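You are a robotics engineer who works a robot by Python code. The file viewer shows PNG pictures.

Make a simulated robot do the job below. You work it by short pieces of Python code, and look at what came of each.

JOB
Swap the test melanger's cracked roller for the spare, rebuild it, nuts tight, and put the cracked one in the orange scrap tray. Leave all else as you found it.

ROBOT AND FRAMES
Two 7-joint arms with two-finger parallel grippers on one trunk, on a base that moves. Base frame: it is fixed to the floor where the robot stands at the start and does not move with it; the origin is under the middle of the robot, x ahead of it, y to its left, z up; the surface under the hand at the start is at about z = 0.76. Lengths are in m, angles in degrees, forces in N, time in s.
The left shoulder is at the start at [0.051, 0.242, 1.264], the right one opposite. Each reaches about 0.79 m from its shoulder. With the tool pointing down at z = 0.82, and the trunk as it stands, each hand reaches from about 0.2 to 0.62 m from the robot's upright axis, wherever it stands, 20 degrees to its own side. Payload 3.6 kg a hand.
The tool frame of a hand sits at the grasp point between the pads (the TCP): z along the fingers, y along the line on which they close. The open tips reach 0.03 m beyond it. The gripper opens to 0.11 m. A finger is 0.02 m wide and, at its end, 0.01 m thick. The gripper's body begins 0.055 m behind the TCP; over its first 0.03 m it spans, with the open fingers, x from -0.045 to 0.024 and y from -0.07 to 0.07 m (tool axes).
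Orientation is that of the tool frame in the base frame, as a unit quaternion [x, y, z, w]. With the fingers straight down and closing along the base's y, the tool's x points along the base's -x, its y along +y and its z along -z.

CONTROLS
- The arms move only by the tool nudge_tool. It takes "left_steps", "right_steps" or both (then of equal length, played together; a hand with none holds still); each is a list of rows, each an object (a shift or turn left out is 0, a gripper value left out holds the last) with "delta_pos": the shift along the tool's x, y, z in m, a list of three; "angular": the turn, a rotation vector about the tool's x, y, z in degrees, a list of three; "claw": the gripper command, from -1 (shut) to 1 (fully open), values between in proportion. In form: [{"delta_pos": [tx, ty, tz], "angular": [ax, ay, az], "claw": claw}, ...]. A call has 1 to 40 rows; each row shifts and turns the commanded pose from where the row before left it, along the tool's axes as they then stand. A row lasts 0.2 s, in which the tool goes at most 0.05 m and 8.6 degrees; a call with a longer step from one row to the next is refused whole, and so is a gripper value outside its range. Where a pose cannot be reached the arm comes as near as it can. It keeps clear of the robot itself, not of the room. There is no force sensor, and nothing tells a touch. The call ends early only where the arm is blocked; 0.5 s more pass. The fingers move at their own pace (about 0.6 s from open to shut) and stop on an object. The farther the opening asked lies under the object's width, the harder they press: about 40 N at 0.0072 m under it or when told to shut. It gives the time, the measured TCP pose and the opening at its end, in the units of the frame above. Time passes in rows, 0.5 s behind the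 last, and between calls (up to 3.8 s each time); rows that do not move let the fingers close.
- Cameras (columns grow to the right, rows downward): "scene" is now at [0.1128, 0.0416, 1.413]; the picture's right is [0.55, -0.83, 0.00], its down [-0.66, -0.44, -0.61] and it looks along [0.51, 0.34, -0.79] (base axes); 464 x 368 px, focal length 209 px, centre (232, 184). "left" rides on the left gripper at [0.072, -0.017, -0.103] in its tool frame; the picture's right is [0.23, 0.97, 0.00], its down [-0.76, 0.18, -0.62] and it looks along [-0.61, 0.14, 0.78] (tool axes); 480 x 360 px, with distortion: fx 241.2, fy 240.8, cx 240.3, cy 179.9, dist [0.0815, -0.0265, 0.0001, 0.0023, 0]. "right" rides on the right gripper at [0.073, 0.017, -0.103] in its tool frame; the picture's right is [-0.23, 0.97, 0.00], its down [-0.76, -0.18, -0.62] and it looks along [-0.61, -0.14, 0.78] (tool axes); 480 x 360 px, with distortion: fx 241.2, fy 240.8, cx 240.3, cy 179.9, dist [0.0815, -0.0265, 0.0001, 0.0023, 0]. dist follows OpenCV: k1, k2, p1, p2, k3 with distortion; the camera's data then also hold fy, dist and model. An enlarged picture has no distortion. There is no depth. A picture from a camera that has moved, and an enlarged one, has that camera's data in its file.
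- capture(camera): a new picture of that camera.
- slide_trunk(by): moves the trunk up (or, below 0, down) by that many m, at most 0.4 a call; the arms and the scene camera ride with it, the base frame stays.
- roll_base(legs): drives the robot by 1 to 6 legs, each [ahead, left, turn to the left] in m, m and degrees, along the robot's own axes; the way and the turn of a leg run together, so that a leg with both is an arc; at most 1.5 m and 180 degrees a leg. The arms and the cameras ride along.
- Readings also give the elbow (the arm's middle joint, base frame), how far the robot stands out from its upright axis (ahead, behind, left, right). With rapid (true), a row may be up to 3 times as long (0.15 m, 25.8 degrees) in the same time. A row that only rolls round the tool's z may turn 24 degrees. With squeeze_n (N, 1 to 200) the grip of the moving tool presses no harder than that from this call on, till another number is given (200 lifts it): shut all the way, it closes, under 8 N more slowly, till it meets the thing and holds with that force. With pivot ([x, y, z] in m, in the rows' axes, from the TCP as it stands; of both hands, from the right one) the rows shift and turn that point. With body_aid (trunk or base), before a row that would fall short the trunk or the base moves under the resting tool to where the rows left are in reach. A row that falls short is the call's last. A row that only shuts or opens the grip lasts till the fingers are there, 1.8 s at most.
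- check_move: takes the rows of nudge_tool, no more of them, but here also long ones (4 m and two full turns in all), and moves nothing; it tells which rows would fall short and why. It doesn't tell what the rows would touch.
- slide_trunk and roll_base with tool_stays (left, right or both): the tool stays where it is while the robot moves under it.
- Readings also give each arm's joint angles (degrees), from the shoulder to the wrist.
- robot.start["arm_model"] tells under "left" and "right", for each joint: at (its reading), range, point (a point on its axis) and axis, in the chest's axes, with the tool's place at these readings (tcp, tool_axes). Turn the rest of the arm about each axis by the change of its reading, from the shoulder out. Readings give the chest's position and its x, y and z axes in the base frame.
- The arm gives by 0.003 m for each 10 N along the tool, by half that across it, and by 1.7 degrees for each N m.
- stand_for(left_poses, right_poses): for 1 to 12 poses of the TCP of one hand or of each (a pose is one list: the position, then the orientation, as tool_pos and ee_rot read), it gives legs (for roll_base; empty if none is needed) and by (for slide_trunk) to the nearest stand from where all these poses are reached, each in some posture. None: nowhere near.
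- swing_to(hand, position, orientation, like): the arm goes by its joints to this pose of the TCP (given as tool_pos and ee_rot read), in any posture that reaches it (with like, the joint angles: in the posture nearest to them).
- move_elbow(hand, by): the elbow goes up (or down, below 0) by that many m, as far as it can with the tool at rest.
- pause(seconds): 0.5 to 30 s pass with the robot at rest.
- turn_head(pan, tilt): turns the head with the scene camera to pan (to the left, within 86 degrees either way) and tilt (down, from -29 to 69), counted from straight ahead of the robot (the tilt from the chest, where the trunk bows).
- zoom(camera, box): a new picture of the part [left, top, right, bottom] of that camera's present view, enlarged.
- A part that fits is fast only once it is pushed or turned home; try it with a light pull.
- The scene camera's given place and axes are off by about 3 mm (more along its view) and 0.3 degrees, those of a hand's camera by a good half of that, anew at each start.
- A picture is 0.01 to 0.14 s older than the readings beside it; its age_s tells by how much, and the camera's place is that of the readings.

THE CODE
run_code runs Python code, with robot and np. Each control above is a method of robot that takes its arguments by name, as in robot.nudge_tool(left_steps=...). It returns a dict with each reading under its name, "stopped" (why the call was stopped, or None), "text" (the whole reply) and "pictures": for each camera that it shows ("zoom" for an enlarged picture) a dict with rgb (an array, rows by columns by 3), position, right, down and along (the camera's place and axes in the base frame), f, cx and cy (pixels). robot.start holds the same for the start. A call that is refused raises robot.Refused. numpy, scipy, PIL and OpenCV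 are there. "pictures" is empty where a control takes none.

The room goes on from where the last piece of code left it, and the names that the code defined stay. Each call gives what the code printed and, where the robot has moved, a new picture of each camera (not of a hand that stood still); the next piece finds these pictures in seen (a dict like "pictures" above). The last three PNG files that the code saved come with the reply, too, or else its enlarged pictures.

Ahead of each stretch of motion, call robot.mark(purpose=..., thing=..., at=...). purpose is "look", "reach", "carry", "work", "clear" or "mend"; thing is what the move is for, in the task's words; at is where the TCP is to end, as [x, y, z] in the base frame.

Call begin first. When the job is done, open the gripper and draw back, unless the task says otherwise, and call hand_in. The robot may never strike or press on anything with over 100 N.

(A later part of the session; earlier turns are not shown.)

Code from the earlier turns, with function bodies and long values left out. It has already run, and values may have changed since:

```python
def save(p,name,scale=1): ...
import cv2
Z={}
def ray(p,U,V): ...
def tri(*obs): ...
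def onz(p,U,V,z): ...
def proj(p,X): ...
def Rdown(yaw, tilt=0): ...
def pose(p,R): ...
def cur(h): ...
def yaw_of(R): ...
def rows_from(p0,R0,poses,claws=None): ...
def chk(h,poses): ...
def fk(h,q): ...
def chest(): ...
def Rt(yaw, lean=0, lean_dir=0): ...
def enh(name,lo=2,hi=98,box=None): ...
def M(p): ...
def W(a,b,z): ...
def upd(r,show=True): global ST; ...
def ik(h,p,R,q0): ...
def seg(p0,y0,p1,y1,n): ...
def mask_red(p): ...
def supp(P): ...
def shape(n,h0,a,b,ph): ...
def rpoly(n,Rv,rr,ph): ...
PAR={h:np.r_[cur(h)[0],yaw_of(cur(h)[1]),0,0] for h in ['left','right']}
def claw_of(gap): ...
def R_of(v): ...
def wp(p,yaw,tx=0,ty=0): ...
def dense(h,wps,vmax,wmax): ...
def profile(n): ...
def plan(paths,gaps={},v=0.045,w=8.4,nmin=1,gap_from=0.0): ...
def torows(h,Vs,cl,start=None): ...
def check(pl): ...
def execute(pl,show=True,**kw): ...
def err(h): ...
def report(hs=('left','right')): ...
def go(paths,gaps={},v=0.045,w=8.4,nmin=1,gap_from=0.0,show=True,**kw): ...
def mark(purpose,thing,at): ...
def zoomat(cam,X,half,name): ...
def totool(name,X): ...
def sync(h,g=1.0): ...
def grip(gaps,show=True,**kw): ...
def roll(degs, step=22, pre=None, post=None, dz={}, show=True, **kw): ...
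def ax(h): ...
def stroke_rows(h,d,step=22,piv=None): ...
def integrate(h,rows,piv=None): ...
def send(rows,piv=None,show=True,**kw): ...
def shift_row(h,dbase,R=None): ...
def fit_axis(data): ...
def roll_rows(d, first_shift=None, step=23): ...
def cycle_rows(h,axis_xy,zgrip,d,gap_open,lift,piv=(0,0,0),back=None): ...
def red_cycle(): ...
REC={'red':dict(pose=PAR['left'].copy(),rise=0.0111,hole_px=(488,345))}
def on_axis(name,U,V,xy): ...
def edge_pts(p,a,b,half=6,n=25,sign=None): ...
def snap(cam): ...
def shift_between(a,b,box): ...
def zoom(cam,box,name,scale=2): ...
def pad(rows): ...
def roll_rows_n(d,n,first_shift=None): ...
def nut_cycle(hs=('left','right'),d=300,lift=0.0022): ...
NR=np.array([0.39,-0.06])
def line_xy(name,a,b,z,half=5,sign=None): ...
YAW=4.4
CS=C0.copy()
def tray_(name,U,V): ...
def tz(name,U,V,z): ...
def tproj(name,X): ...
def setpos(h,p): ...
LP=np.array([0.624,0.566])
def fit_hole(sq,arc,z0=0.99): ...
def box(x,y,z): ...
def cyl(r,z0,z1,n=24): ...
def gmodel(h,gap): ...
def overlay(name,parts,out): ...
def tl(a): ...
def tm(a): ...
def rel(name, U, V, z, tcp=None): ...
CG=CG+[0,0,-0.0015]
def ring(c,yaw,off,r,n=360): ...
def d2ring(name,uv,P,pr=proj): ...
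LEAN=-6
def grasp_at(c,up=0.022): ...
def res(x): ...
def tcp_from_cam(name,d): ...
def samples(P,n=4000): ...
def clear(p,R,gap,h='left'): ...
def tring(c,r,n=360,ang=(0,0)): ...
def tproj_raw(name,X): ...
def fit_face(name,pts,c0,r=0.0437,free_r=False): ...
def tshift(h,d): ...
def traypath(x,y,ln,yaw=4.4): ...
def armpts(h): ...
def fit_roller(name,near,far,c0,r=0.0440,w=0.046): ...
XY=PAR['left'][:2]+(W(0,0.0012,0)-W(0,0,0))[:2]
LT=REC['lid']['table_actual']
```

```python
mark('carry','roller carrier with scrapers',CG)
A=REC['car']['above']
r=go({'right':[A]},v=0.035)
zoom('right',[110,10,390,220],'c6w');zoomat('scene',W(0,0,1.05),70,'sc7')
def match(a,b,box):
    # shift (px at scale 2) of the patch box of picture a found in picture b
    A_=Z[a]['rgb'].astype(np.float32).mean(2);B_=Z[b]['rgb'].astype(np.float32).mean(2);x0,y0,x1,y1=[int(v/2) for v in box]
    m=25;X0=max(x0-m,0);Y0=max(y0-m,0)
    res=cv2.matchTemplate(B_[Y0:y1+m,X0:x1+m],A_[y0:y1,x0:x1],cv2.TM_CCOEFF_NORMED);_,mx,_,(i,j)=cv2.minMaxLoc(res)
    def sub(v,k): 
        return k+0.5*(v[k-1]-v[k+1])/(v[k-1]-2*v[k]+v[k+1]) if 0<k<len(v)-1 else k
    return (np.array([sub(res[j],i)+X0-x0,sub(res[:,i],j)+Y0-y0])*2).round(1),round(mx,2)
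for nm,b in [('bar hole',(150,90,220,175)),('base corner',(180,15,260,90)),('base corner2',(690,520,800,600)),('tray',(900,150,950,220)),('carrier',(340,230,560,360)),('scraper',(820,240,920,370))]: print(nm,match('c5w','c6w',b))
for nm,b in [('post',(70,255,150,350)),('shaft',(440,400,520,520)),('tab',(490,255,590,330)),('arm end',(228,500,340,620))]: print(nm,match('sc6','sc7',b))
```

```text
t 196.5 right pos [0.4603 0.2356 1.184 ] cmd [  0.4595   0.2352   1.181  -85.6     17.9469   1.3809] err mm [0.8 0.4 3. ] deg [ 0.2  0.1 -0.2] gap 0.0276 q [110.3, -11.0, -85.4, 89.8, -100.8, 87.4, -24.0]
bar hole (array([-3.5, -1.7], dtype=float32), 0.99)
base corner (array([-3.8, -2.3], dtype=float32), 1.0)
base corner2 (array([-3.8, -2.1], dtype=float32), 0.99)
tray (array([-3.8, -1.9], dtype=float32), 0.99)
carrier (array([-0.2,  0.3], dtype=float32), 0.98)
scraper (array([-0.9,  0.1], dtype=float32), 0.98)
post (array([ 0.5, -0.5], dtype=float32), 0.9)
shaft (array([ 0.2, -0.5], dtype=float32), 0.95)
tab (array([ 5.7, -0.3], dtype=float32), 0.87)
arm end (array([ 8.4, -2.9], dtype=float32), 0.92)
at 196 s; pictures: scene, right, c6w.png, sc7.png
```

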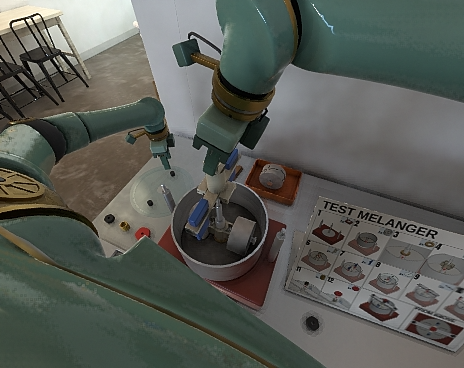

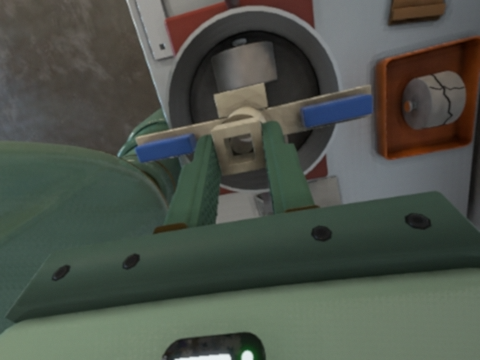

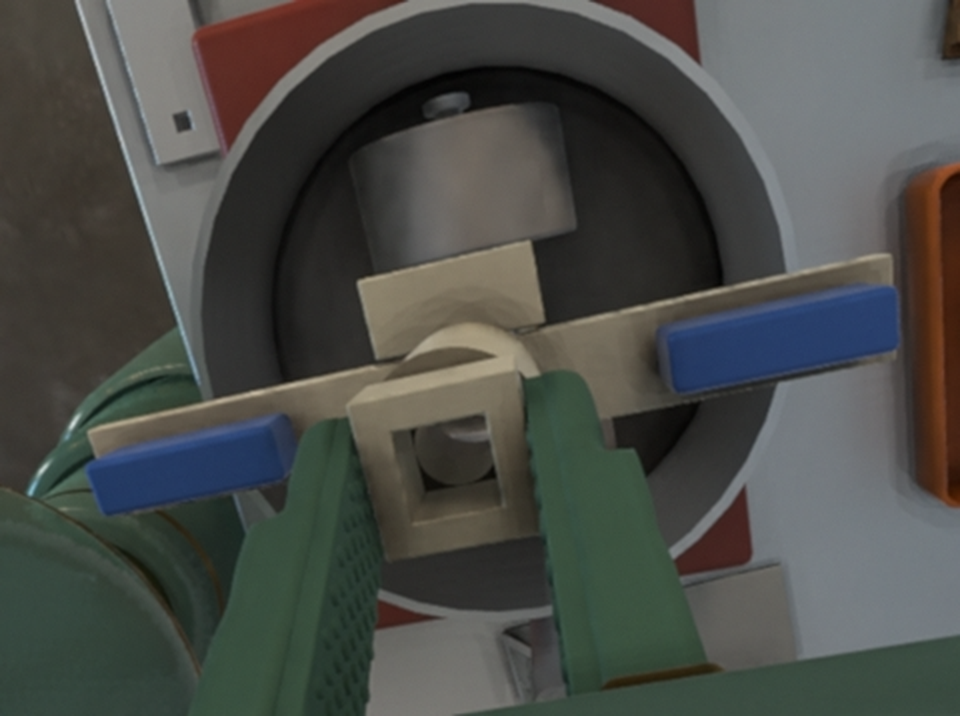

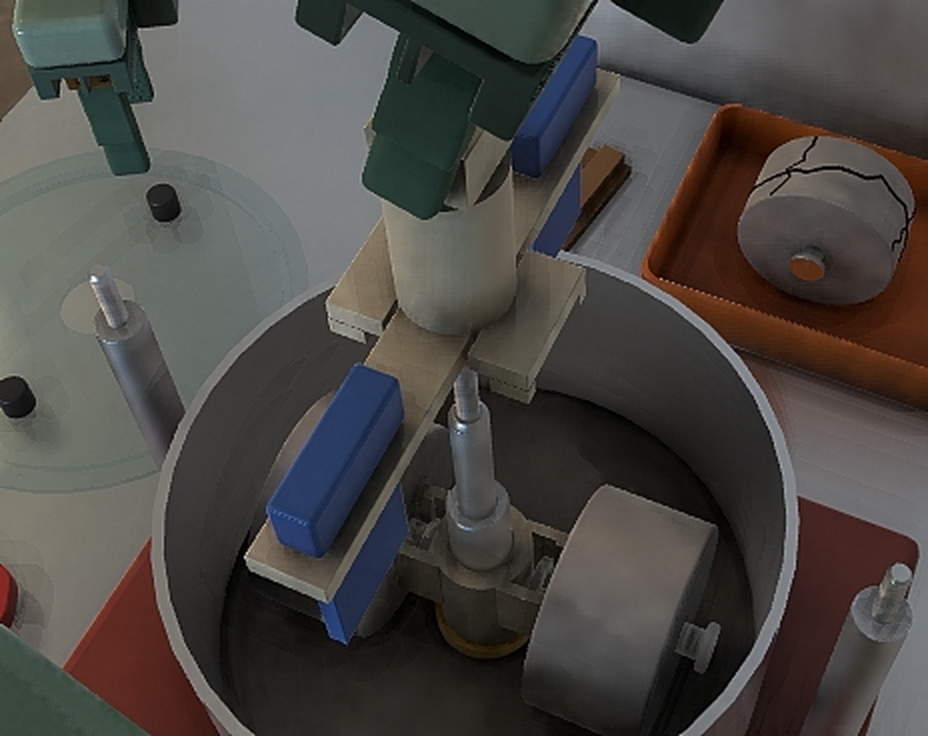

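```python
def carpose(xy,z,dyaw):
    a=np.radians(YAW+dyaw);return wp([*xy,z],-85.6+dyaw,18*np.cos(a),18*np.sin(a))
CXY=CG[:2]+[-0.0012,0.0014]
r=go({'right':[carpose(CXY,CG[2]+0.15,1.5),carpose(CXY,CG[2]+0.05,1.5)]},v=0.017)
zoom('right',[200,105,280,165],'c7');zoomat('scene',W(-0.03,-0.02,0.94),45,'sc8')
```

```text
t 198.5 right pos [0.4582 0.2363 1.0757] cmd [  0.4583   0.2366   1.073  -84.1     17.9047   1.8503] err mm [-0.1 -0.3  2.7] deg [-0.1  0.1 -0.4] gap 0.0276 q [99.6, -11.8, -95.6, 92.4, -108.1, 77.0, -19.3]
at 198 s; pictures: scene, right, c7.png, sc8.png
```

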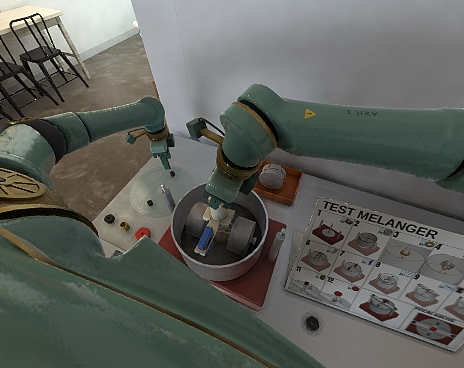

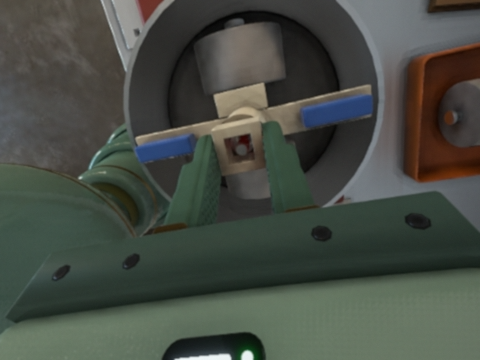

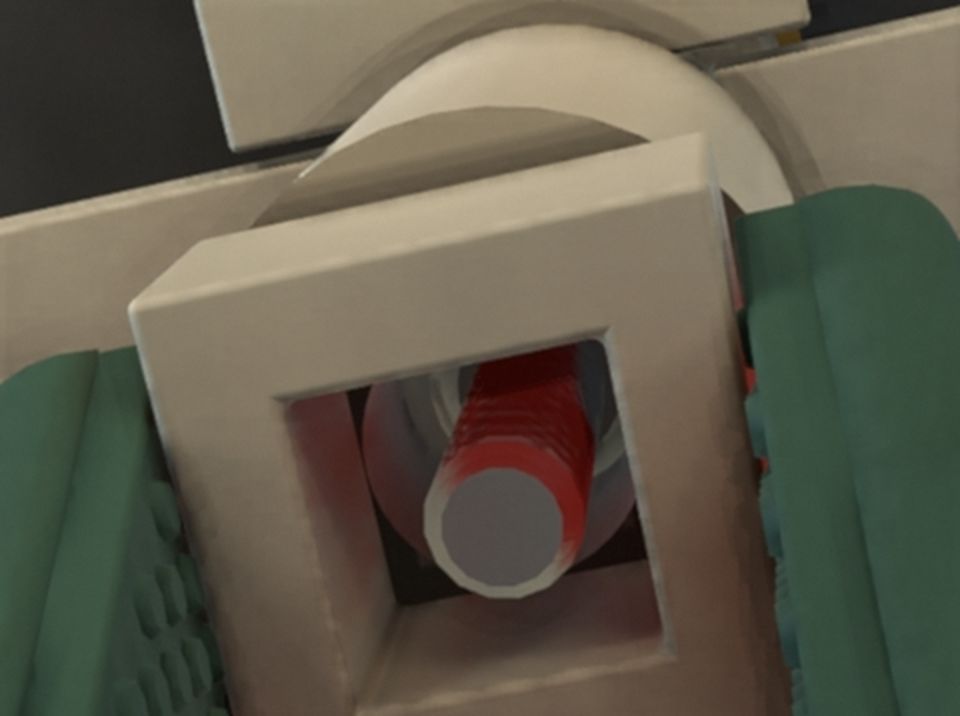

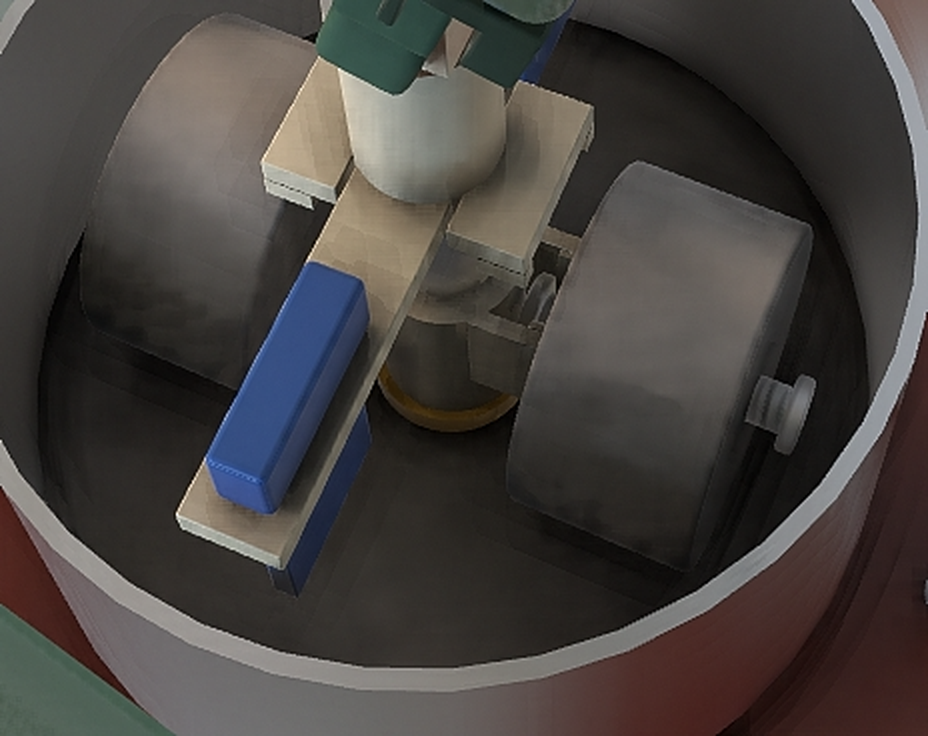

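```python
CXY=CXY+[0.0006,0.0002]
r=go({'right':[carpose(CXY,CG[2]+0.011,1.7)]},v=0.009)
zoom('right',[110,10,390,220],'c8w');zoomat('scene',W(-0.03,-0.02,0.93),45,'sc9')
r=go({'right':[carpose(CXY,CG[2]-0.002,1.7)]},v=0.004)
zoom('right',[110,10,390,220],'c9w');zoom('right',[170,90,310,195],'c9');zoomat('scene',W(-0.03,-0.03,0.92),30,'sc10')
```

```text
t 200.1 right pos [0.4607 0.237  1.0351] cmd [  0.4589   0.2368   1.034  -83.9     17.8981   1.9128] err mm [1.8 0.2 1.1] deg [-0.3  0.1 -0. ] gap 0.0276 q [95.6, -12.6, -99.5, 91.0, -110.4, 73.8, -18.9]
t 201.3 right pos [0.4591 0.2369 1.0226] cmd [  0.4589   0.2368   1.021  -83.9     17.8981   1.9128] err mm [0.2 0.1 1.6] deg [-0.2 -0.1 -0. ] gap 0.0276 q [94.2, -12.7, -100.7, 90.9, -111.6, 72.4, -18.2]
at 201 s; pictures: scene, right, c9w.png, c9.png, sc10.png
```

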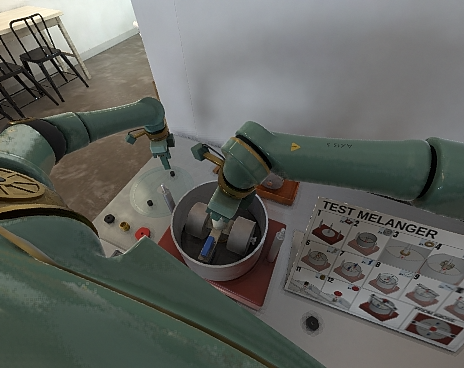

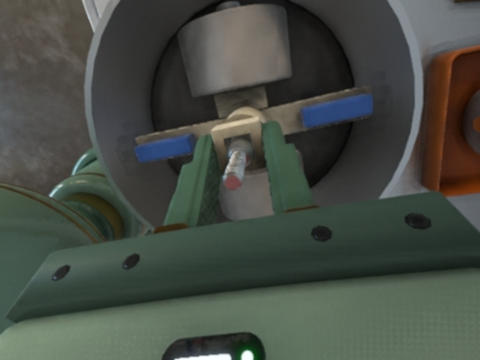

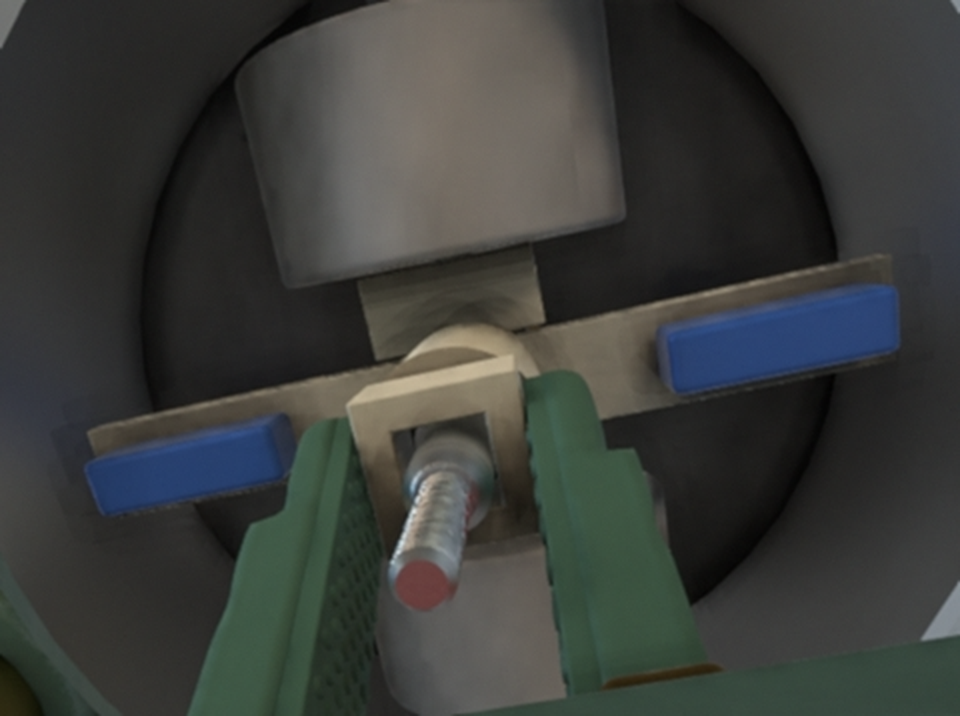

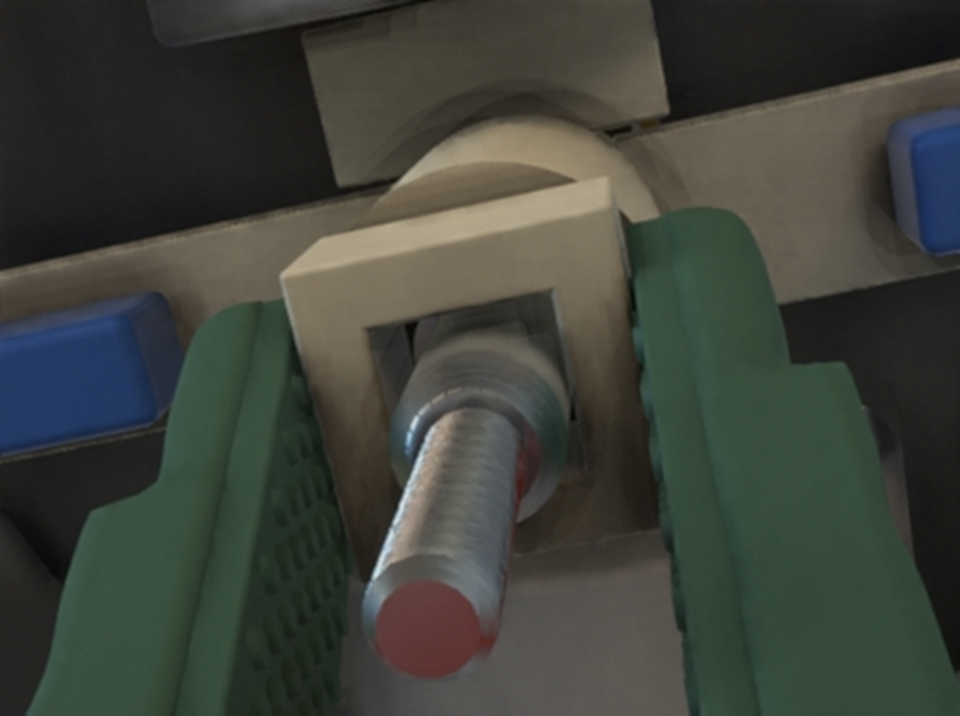

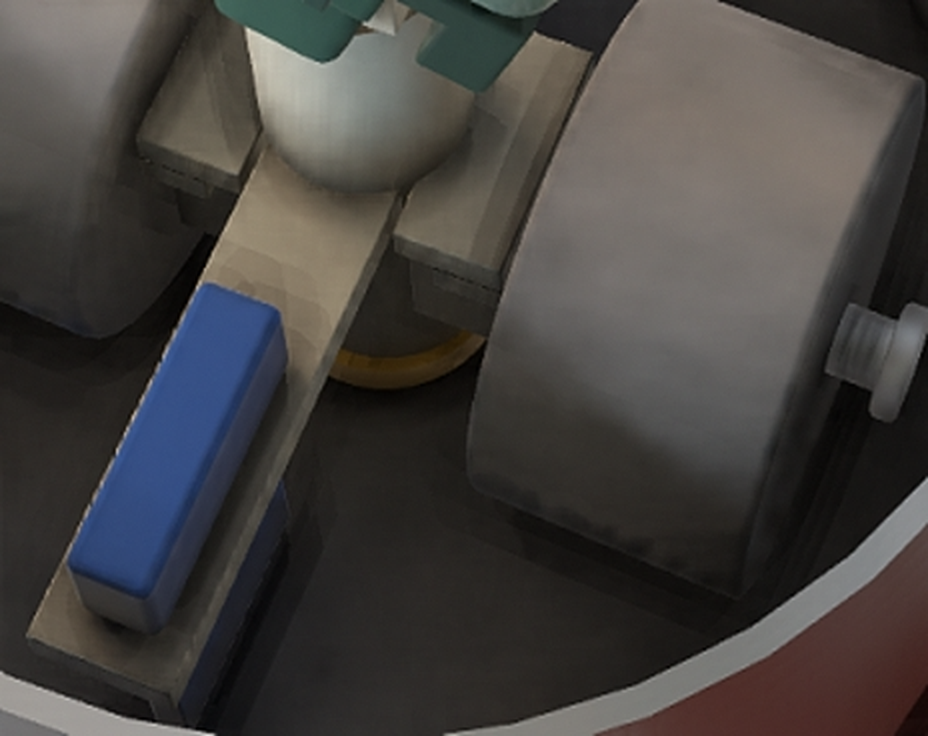

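```python
CXY=CXY+[0.0001,-0.0007]
r=go({'right':[carpose(CXY,CG[2]-0.0025,0.0)]},w=1.0)
zoom('right',[110,10,390,220],'c10w');zoom('right',[170,90,310,195],'c10');zoomat('scene',W(-0.03,-0.03,0.92),30,'sc11')
def disc(name,c,r):
    from scipy.ndimage import map_coordinates,gaussian_filter
    g=gaussian_filter(Z[name]['rgb'].astype(float)[...,0]-Z[name]['rgb'].astype(float)[...,1],0.6);P=[]
    for t in np.linspace(0,2*np.pi,60,endpoint=False):
        k=np.arange(r*0.75,r*1.2,0.2);X=(np.array(c)+k[:,None]*[np.cos(t),np.sin(t)]);v=map_coordinates(g,[X[:,1]/2-.5,X[:,0]/2-.5],order=3);P.append(X[np.argmin(np.gradient(v))])
    return cv2.fitEllipse(np.array(P,np.float32))
print(disc('c2',(424,602),51),disc('c9',(427,628),51))
for nm,b in [('arm end',(10,560,200,700)),('tab',(390,200,500,300)),('cyl',(260,120,470,210))]: print(nm,match('sc0','sc11',b))
```

```text
t 202.0 right pos [0.4589 0.2369 1.0225] cmd [  0.459    0.2361   1.0205 -85.6     17.9469   1.3809] err mm [-0.1  0.8  2. ] deg [-0.1 -0.   0. ] gap 0.0276 q [94.3, -12.6, -100.8, 91.3, -112.3, 72.3, -16.0]
((426.019775390625, 605.0277709960938), (98.98472595214844, 106.58432006835938), 98.81697082519531) ((427.7683410644531, 629.9270629882812), (97.21289825439453, 107.5777587890625), 96.60419464111328)
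arm end (array([-2.3, -3.4], dtype=float32), 0.95)
tab (array([-4.7, -4.6], dtype=float32), 0.9)
cyl (array([-5.4, -2.7], dtype=float32), 0.99)
at 202 s; pictures: scene, c10w.png, c10.png, sc11.png
```

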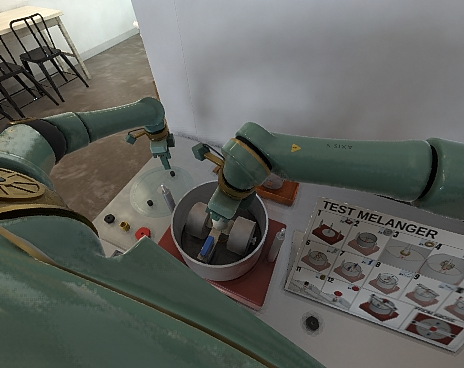

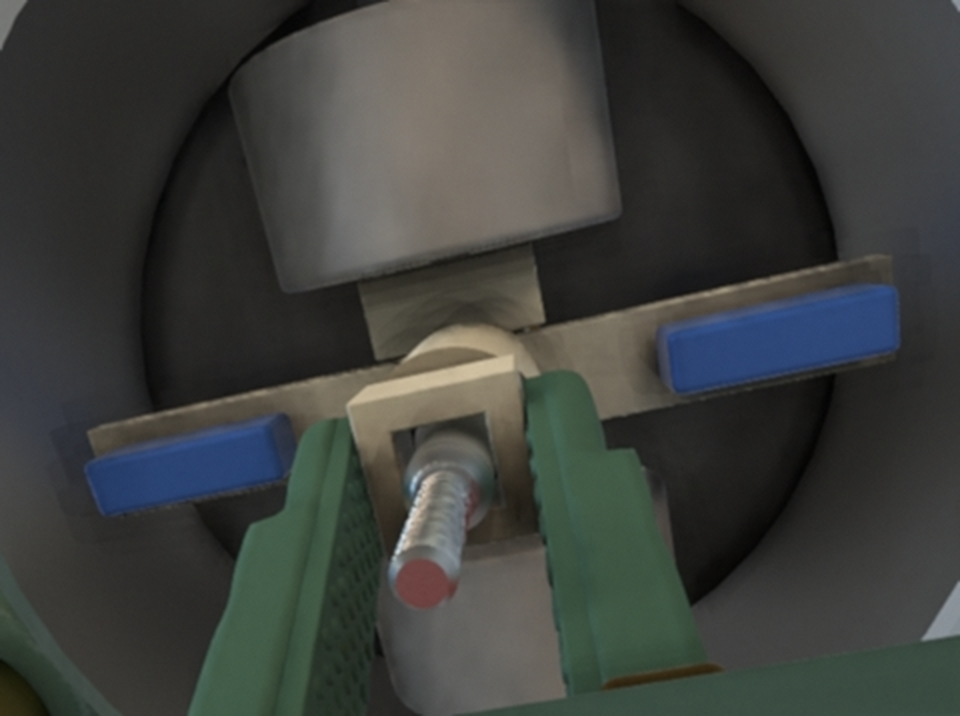

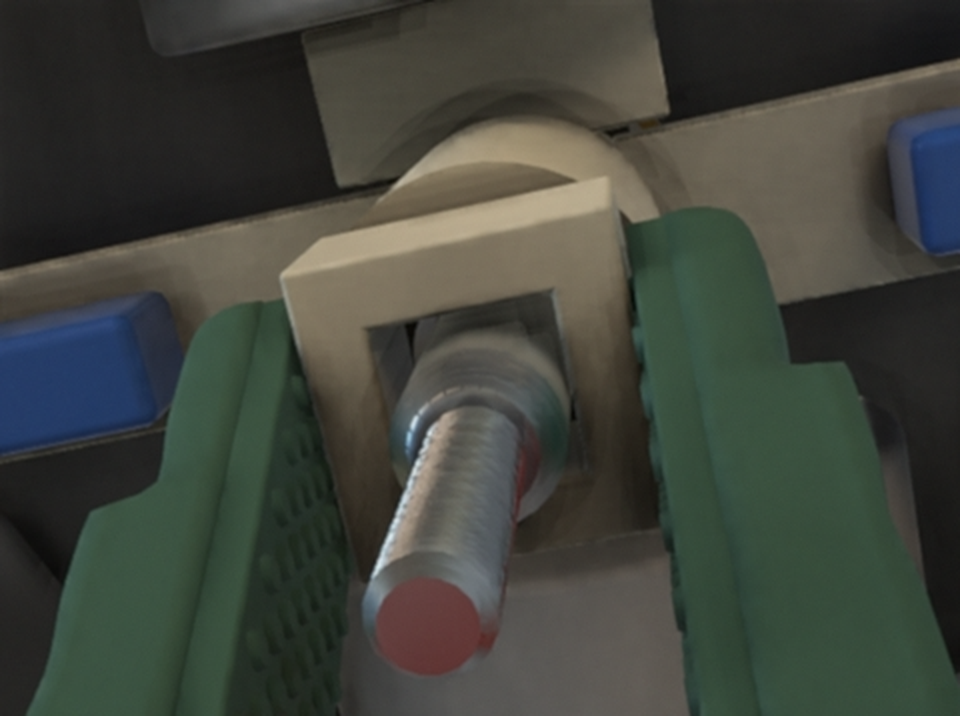

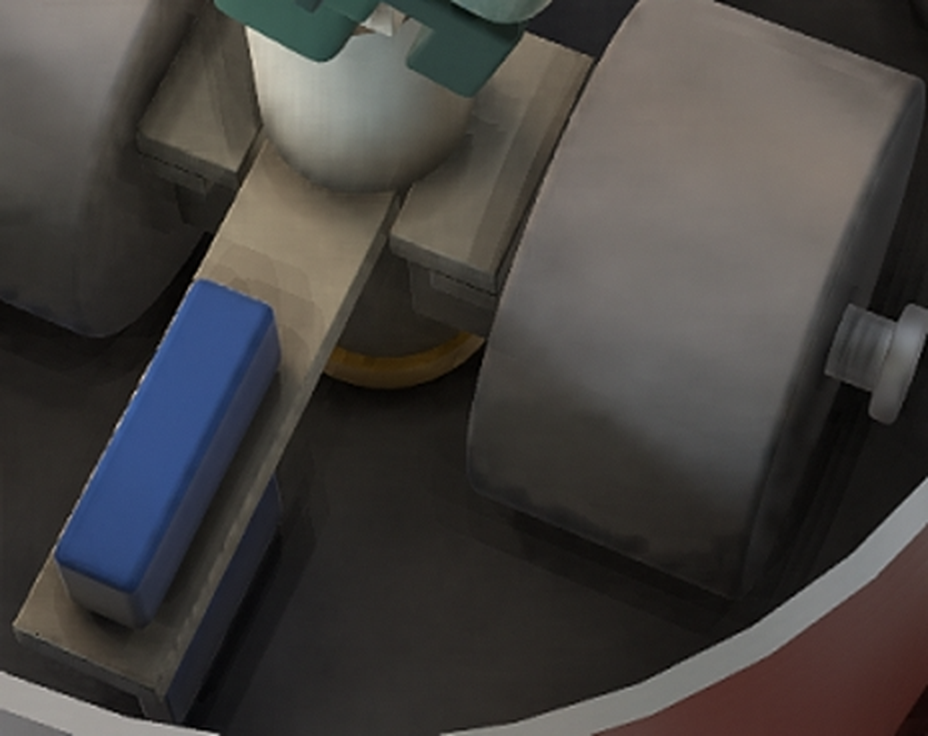

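```python
mark('clear','roller carrier',[*NR,0.87])
CXY=CXY+[0,-0.0007]
r=go({'right':[carpose(CXY,CG[2]-0.0008,0.0)]})
grip({'right':0.056})
zoom('right',[170,90,310,195],'c11')
# lid knob in the left hand's frame, from the picture taken on arrival
k=tz('e0',484,471,0.0685+0.0185);print('knob in tool',k,'ref',tz('d4',480,446,0.0185))
ref=tz('d4',480,446,0.0185)
v=tshift('left',[k[0]-ref[0],k[1]-ref[1],0]);v[2]=0.8028;print(v)
v1=v.copy();v1[2]+=0.03
mark('reach','lid',v)
r=go({'left':[v1,v],'right':[carpose(CXY+[0,-0.004],1.085,0),wp([0.455,0.12,1.125],-60,*tl(11)),wp([0.425,-0.04,1.04],0,*tl(2)),wp([0.405,-0.062,0.96],25)]},gaps={'right':0.05},gap_from=0.3)
zoom('left',[170,90,310,195],'e1');zoom('scene',[160,170,285,285],'se1')
```

```text
t 202.4 right pos [0.4586 0.2367 1.0226] cmd [  0.459    0.2354   1.0222 -85.6     17.9469   1.3809] err mm [-0.4  1.3  0.4] deg [ 0.1 -0.2 -0. ] gap 0.0276 q [94.4, -12.5, -100.8, 91.7, -112.5, 72.3, -15.6]
t 203.3 right pos [0.4568 0.2358 1.0235] cmd [  0.459    0.2354   1.0222 -85.6     17.9469   1.3809] err mm [-2.2  0.4  1.3] deg [ 0.1 -0.2 -0.2] gap 0.0553 q [93.7, -12.4, -99.8, 91.8, -113.7, 73.7, -15.9]
knob in tool [-0.0022  0.0011  0.087 ] ref [-0.0019  0.0007  0.0185]
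[  0.62679994   0.56769241   0.8028     -54.           0.           0.        ]
t 207.1 left pos [0.6255 0.5684 0.8011] cmd [  0.6268   0.5677   0.8028 -54.       0.       0.    ] err mm [-1.3  0.7 -1.7] deg [-0.1 -0.1 -0.3] gap 0.0444 q [38.7, 56.4, -50.5, 57.6, 93.7, -78.5, -31.4]
t 207.1 right pos [ 0.402  -0.0635  0.9592] cmd [ 0.405 -0.062  0.96  25.    -0.    -0.   ] err mm [-3.  -1.5 -0.8] deg [-0.1 -0.  -0.2] gap 0.0495 q [106.0, 23.3, -128.1, 135.2, -126.9, 69.8, -116.8]
at 207 s; pictures: scene, right, left, c11.png, e1.png, se1.png
```

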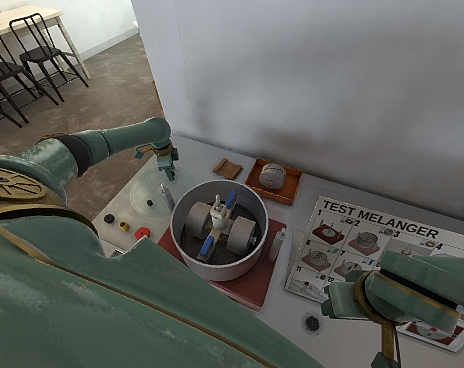

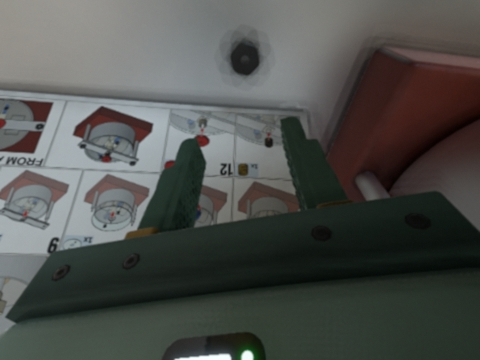

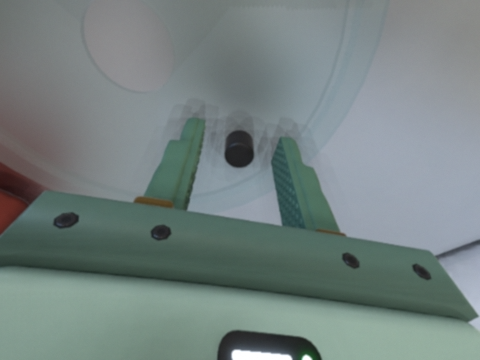

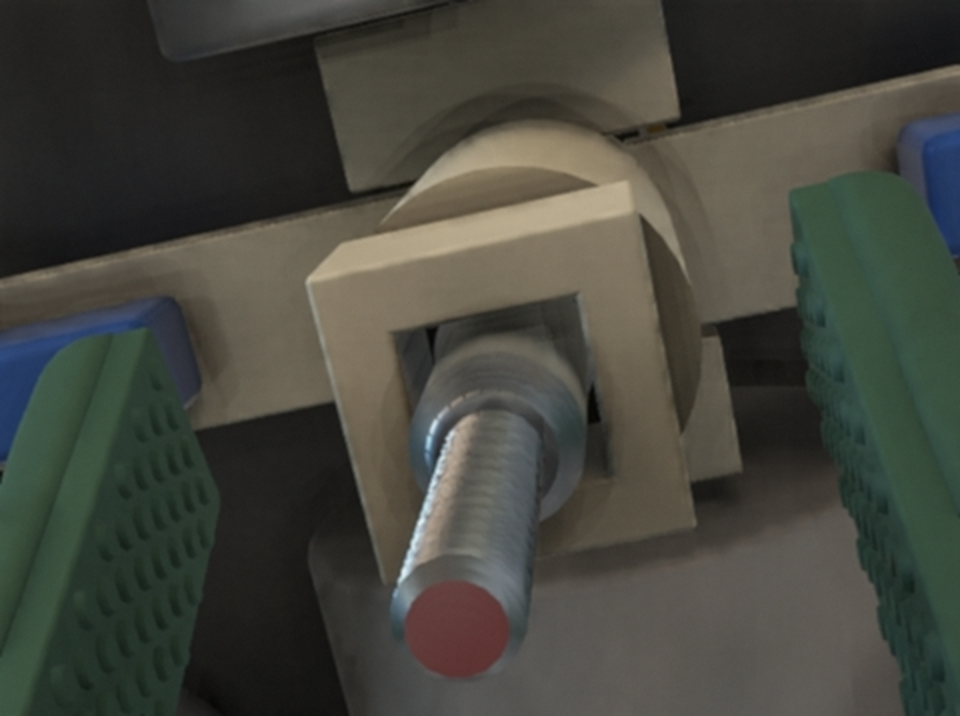

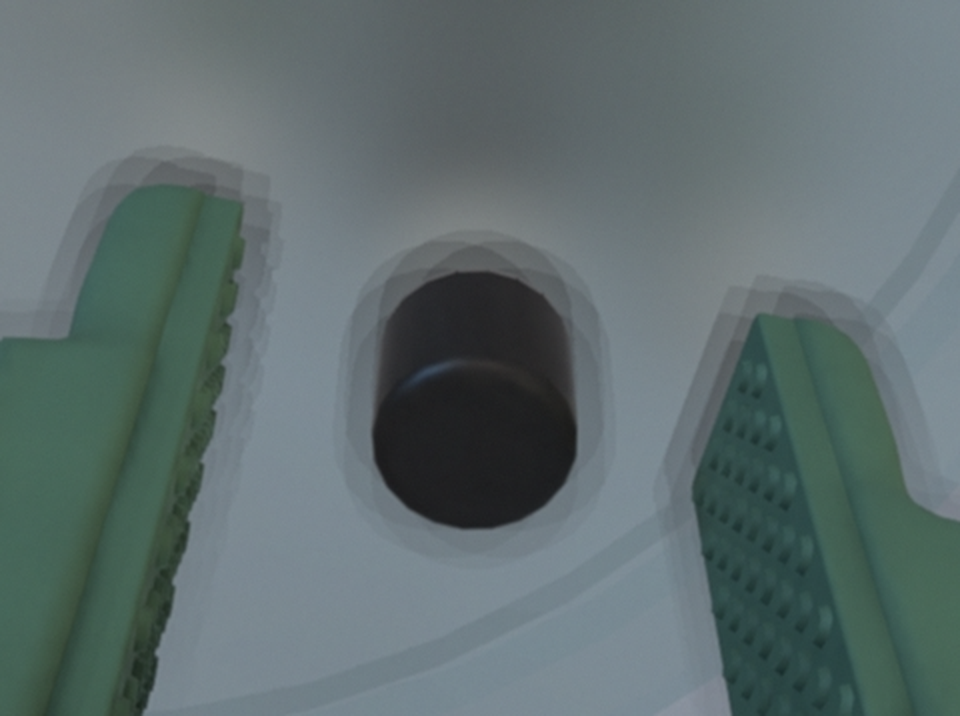

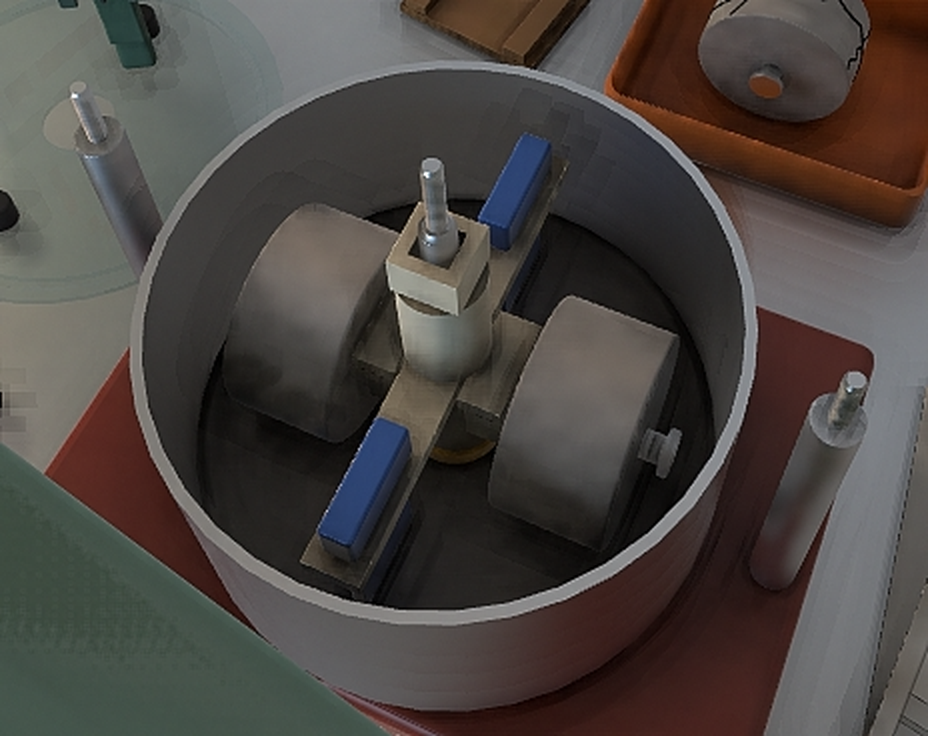

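```python
grip({'left':0})
zoom('left',[170,90,310,195],'e2')
LK=np.array([0.5322,0.2478]);p=PAR['left'][:3]
mark('carry','lid',[*LK,1.0])
r=go({'left':[wp(p+[0,0,0.03],-54),wp([*LP,0.96],-54),wp([0.612,0.53,1.10],-54),wp([0.555,0.32,1.133],-54),wp([*LK,1.124],-54)]},v=0.036)
r=go({'left':[wp([*LK,1.057],-54)]},v=0.02)
zoomat('scene',[*CS,0.99],40,'se3')
zoom('left',[40,0,220,135],'e3')
```

```text
t 207.7 left pos [0.6252 0.5681 0.8007] cmd [  0.6268   0.5677   0.8028 -54.       0.       0.    ] err mm [-1.6  0.4 -2.1] deg [-0.1 -0.1 -0.3] gap 0.0172 q [38.6, 56.5, -50.5, 57.8, 93.7, -78.4, -31.3]
t 211.9 left pos [0.5308 0.2491 1.126 ] cmd [  0.5322   0.2478   1.124  -54.       0.       0.    ] err mm [-1.4  1.3  2. ] deg [-0.  -0.3 -0.1] gap 0.0172 q [85.3, 52.3, -67.7, 126.8, 142.9, -133.2, 74.7]
t 213.2 left pos [0.533  0.2478 1.0587] cmd [  0.5322   0.2478   1.057  -54.       0.       0.    ] err mm [0.8 0.  1.7] deg [-0.1 -0.4 -0.1] gap 0.0172 q [70.5, 51.7, -65.0, 127.4, 127.6, -129.5, 69.8]
at 213 s; pictures: scene, left, e2.png, se3.png, e3.png
```

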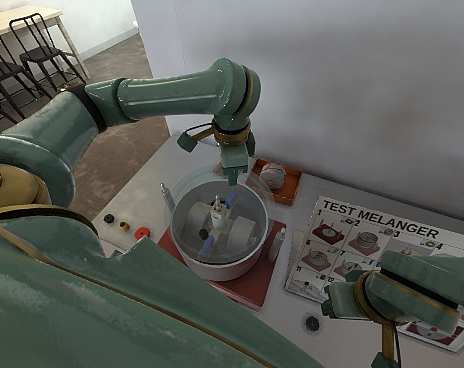

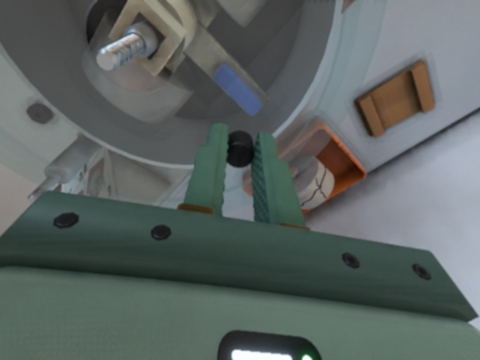

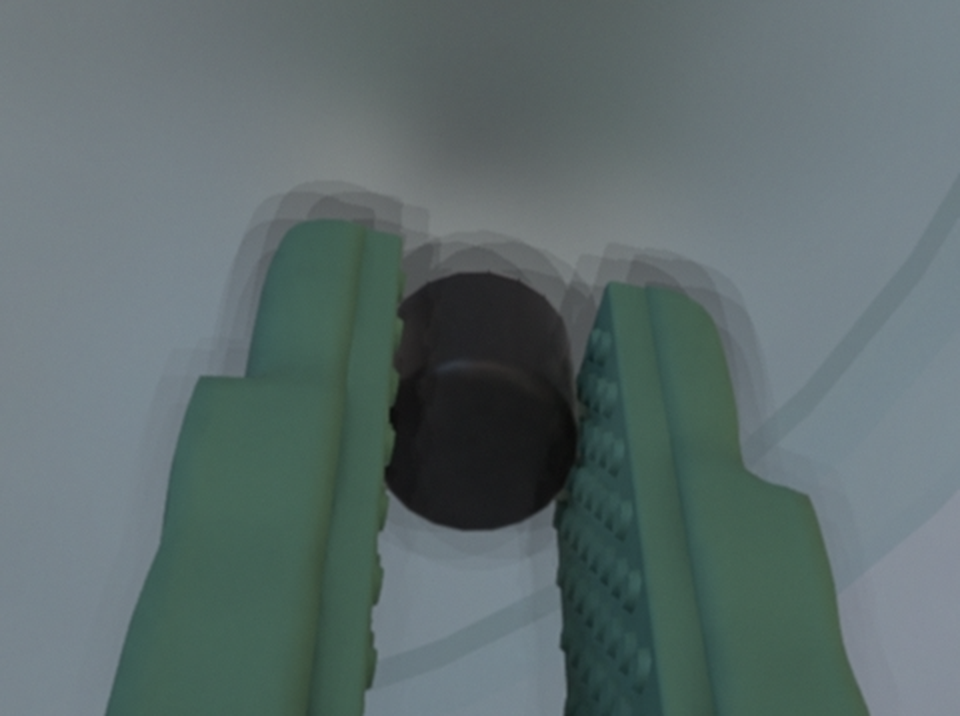

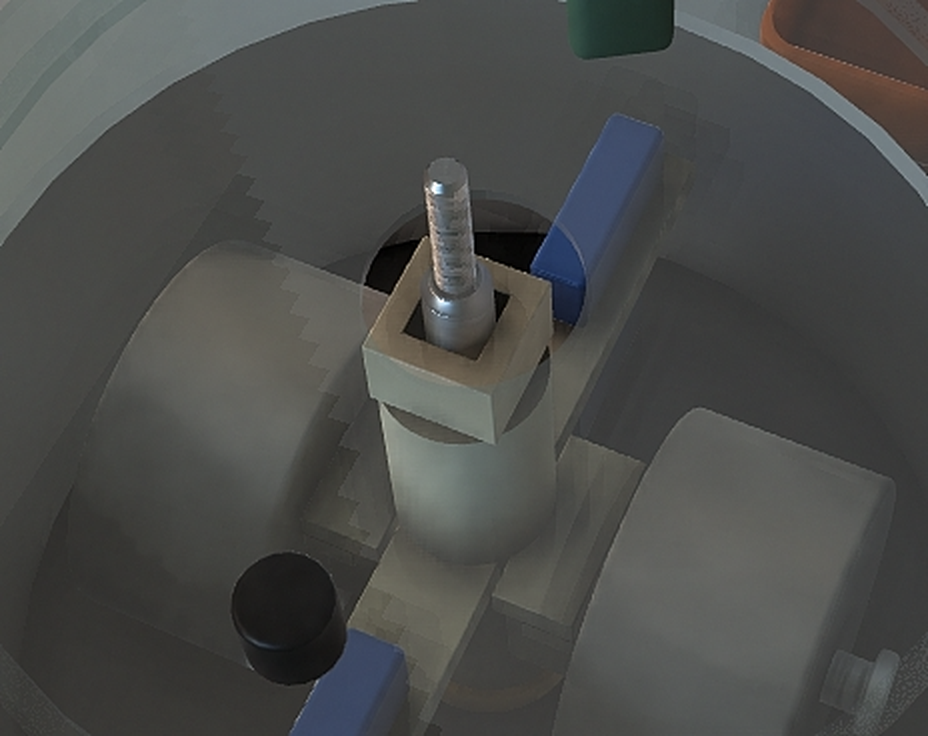

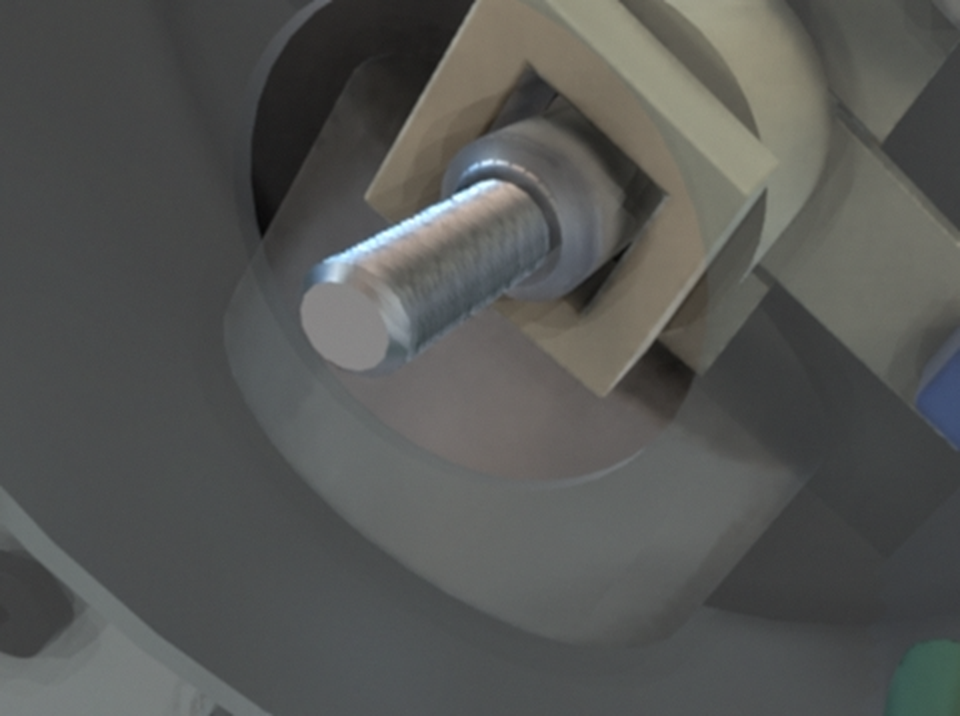

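```python
sq={'se3':{(-1,1):(362,346),(-1,-1):(491,395),(1,-1):(551,283)},'e3':{(1,1):(749,194),(1,-1):(607,396),(-1,-1):(365,200)}}
arc={'se3':[(360,290),(375,238),(420,200),(485,190),(545,212),(583,260),(586,310),(560,365),(480,401),(410,385)],'e3':[(240,170),(252,75),(305,5),(262,270),(330,390),(430,462),(530,490),(620,468),(690,395),(706,270),(672,150),(600,45)]}
x=fit_hole(sq,arc,1.02)
print('near knob now/then',M(onz('se3',283,600,1.039)),M(onz('sd7',255,585,1.038)))
```

```text
se3 square centre [0.4621 0.2455]
e3 square centre [0.4588 0.2436]
hole - square [-0.0007 -0.0051  1.0181  0.0223] 0.58
near knob now/then [-0.0757 -0.0056  1.039 ] [-0.0748  0.0004  1.038 ]
at 213 s; pictures: none, as the robot has not moved
```

```python
report()
print(PAR)
zoomat('scene',[*CS,0.99],40,'t1')
zoom('left',[40,0,220,135],'t2')
```

```text
t 213.2 left pos [0.533  0.2478 1.0587] cmd [  0.5322   0.2478   1.057  -54.       0.       0.    ] err mm [0.8 0.  1.7] deg [-0.1 -0.4 -0.1] gap 0.0172 q [70.5, 51.7, -65.0, 127.4, 127.6, -129.5, 69.8]
t 213.2 right pos [ 0.4021 -0.0635  0.9596] cmd [ 0.405 -0.062  0.96  25.    -0.    -0.   ] err mm [-2.9 -1.5 -0.4] deg [-0.2 -0.  -0.3] gap 0.0495 q [106.2, 23.3, -128.0, 135.3, -126.8, 69.9, -116.7]
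{'left': array([  0.5322,   0.2478,   1.057 , -54.    ,   0.    ,   0.    ]), 'right': array([ 0.405, -0.062,  0.96 , 25.   , -0.   , -0.   ])}
at 213 s; pictures: t1.png, t2.png
```

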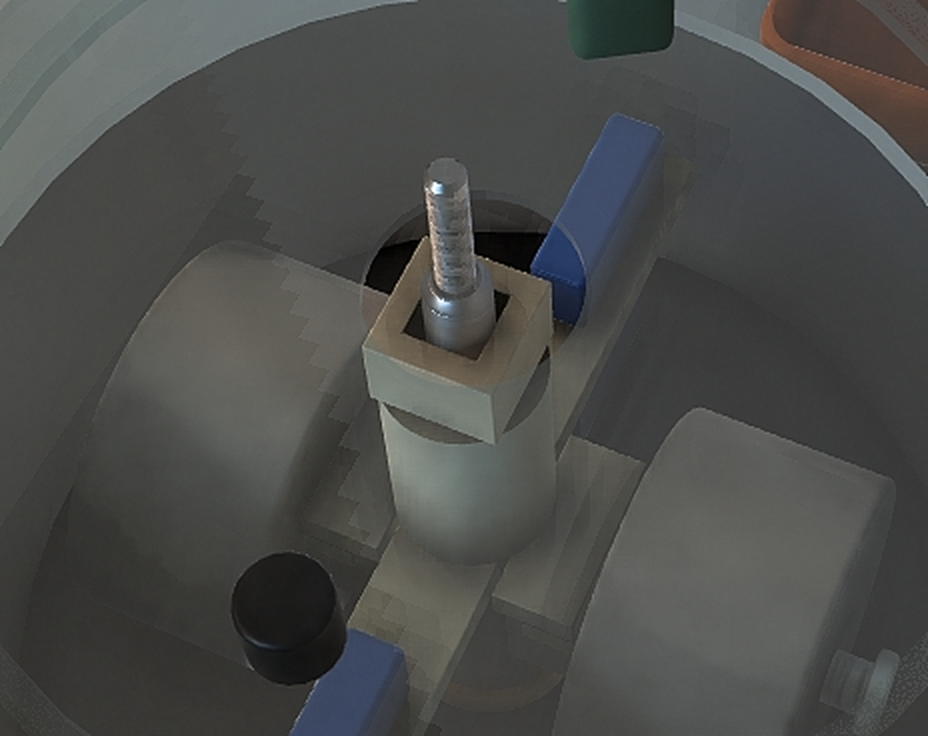

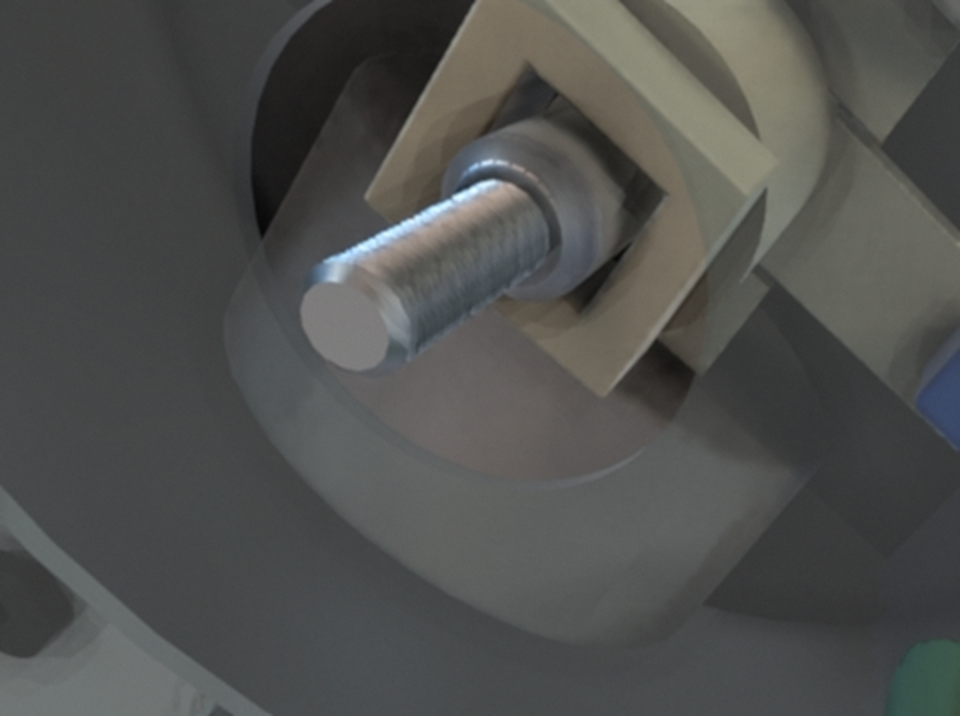

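```python
print(sq);print(arc)
print(list(Z.keys())[-30:])
for k in ['d6','sd6','d7','sd7','t1','t2']:
    print(k,Z[k].get('tool'),Z[k]['rgb'].shape,Z[k]['f'],Z[k]['cx'],Z[k]['cy'])
from PIL import Image
for k in ['sd7','d7','sd6']:
    im=Image.fromarray(Z[k]['rgb']);im.resize((im.width*2,im.height*2),Image.LANCZOS).save(k+'_v.png')
```

```text
{'se3': {(-1, 1): (362, 346), (-1, -1): (491, 395), (1, -1): (551, 283)}, 'e3': {(1, 1): (749, 194), (1, -1): (607, 396), (-1, -1): (365, 200)}}
{'se3': [(360, 290), (375, 238), (420, 200), (485, 190), (545, 212), (583, 260), (586, 310), (560, 365), (480, 401), (410, 385)], 'e3': [(240, 170), (252, 75), (305, 5), (262, 270), (330, 390), (430, 462), (530, 490), (620, 468), (690, 395), (706, 270), (672, 150), (600, 45)]}
['p5z', 'p6z', 'p7z', 'p8z', 'p8', 'q0', 'q1', 'sq0', 'h2', 'h3', 'e0', 'c6w', 'sc7', 'c7', 'sc8', 'c8w', 'sc9', 'c9w', 'c9', 'sc10', 'c10w', 'c10', 'sc11', 'c11', 'e1', 'se1', 'e2', 'se3', 'e3', 't2']
d6 (array([0.5318, 0.2482, 1.023 ]), Rotation.from_matrix(array([[-0.5863252 ,  0.81007526,  0.00090918],
                            [ 0.81007526,  0.5863232 ,  0.00178039],
                            [ 0.00090918,  0.00178039, -0.999998  ]]))) (358, 480, 3) 660.6 531.6 476.9
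sd6 None (368, 464, 3) 2208.5 370.1 -118.1
d7 (array([0.5317, 0.2494, 1.0568]), Rotation.from_matrix(array([[-0.58920818,  0.80798126,  0.        ],
                            [ 0.80798126,  0.58920818,  0.        ],
                            [ 0.        ,  0.        , -1.        ]]))) (358, 480, 3) 660.6 531.6 476.9
sd7 None (368, 464, 3) 1214.8 306.8 17.0
t1 None (368, 464, 3) 1214.8 308.0 17.5
t2 (array([0.533 , 0.2478, 1.0587]), Rotation.from_matrix(array([[-0.58631094,  0.81006198,  0.00625027],
                            [ 0.81007397,  0.58632692, -0.00094713],
                            [-0.00443194,  0.00450787, -0.99998002]]))) (358, 480, 3) 660.6 531.6 476.9
at 213 s; pictures: sd7_v.png, d7_v.png, sd6_v.png
```

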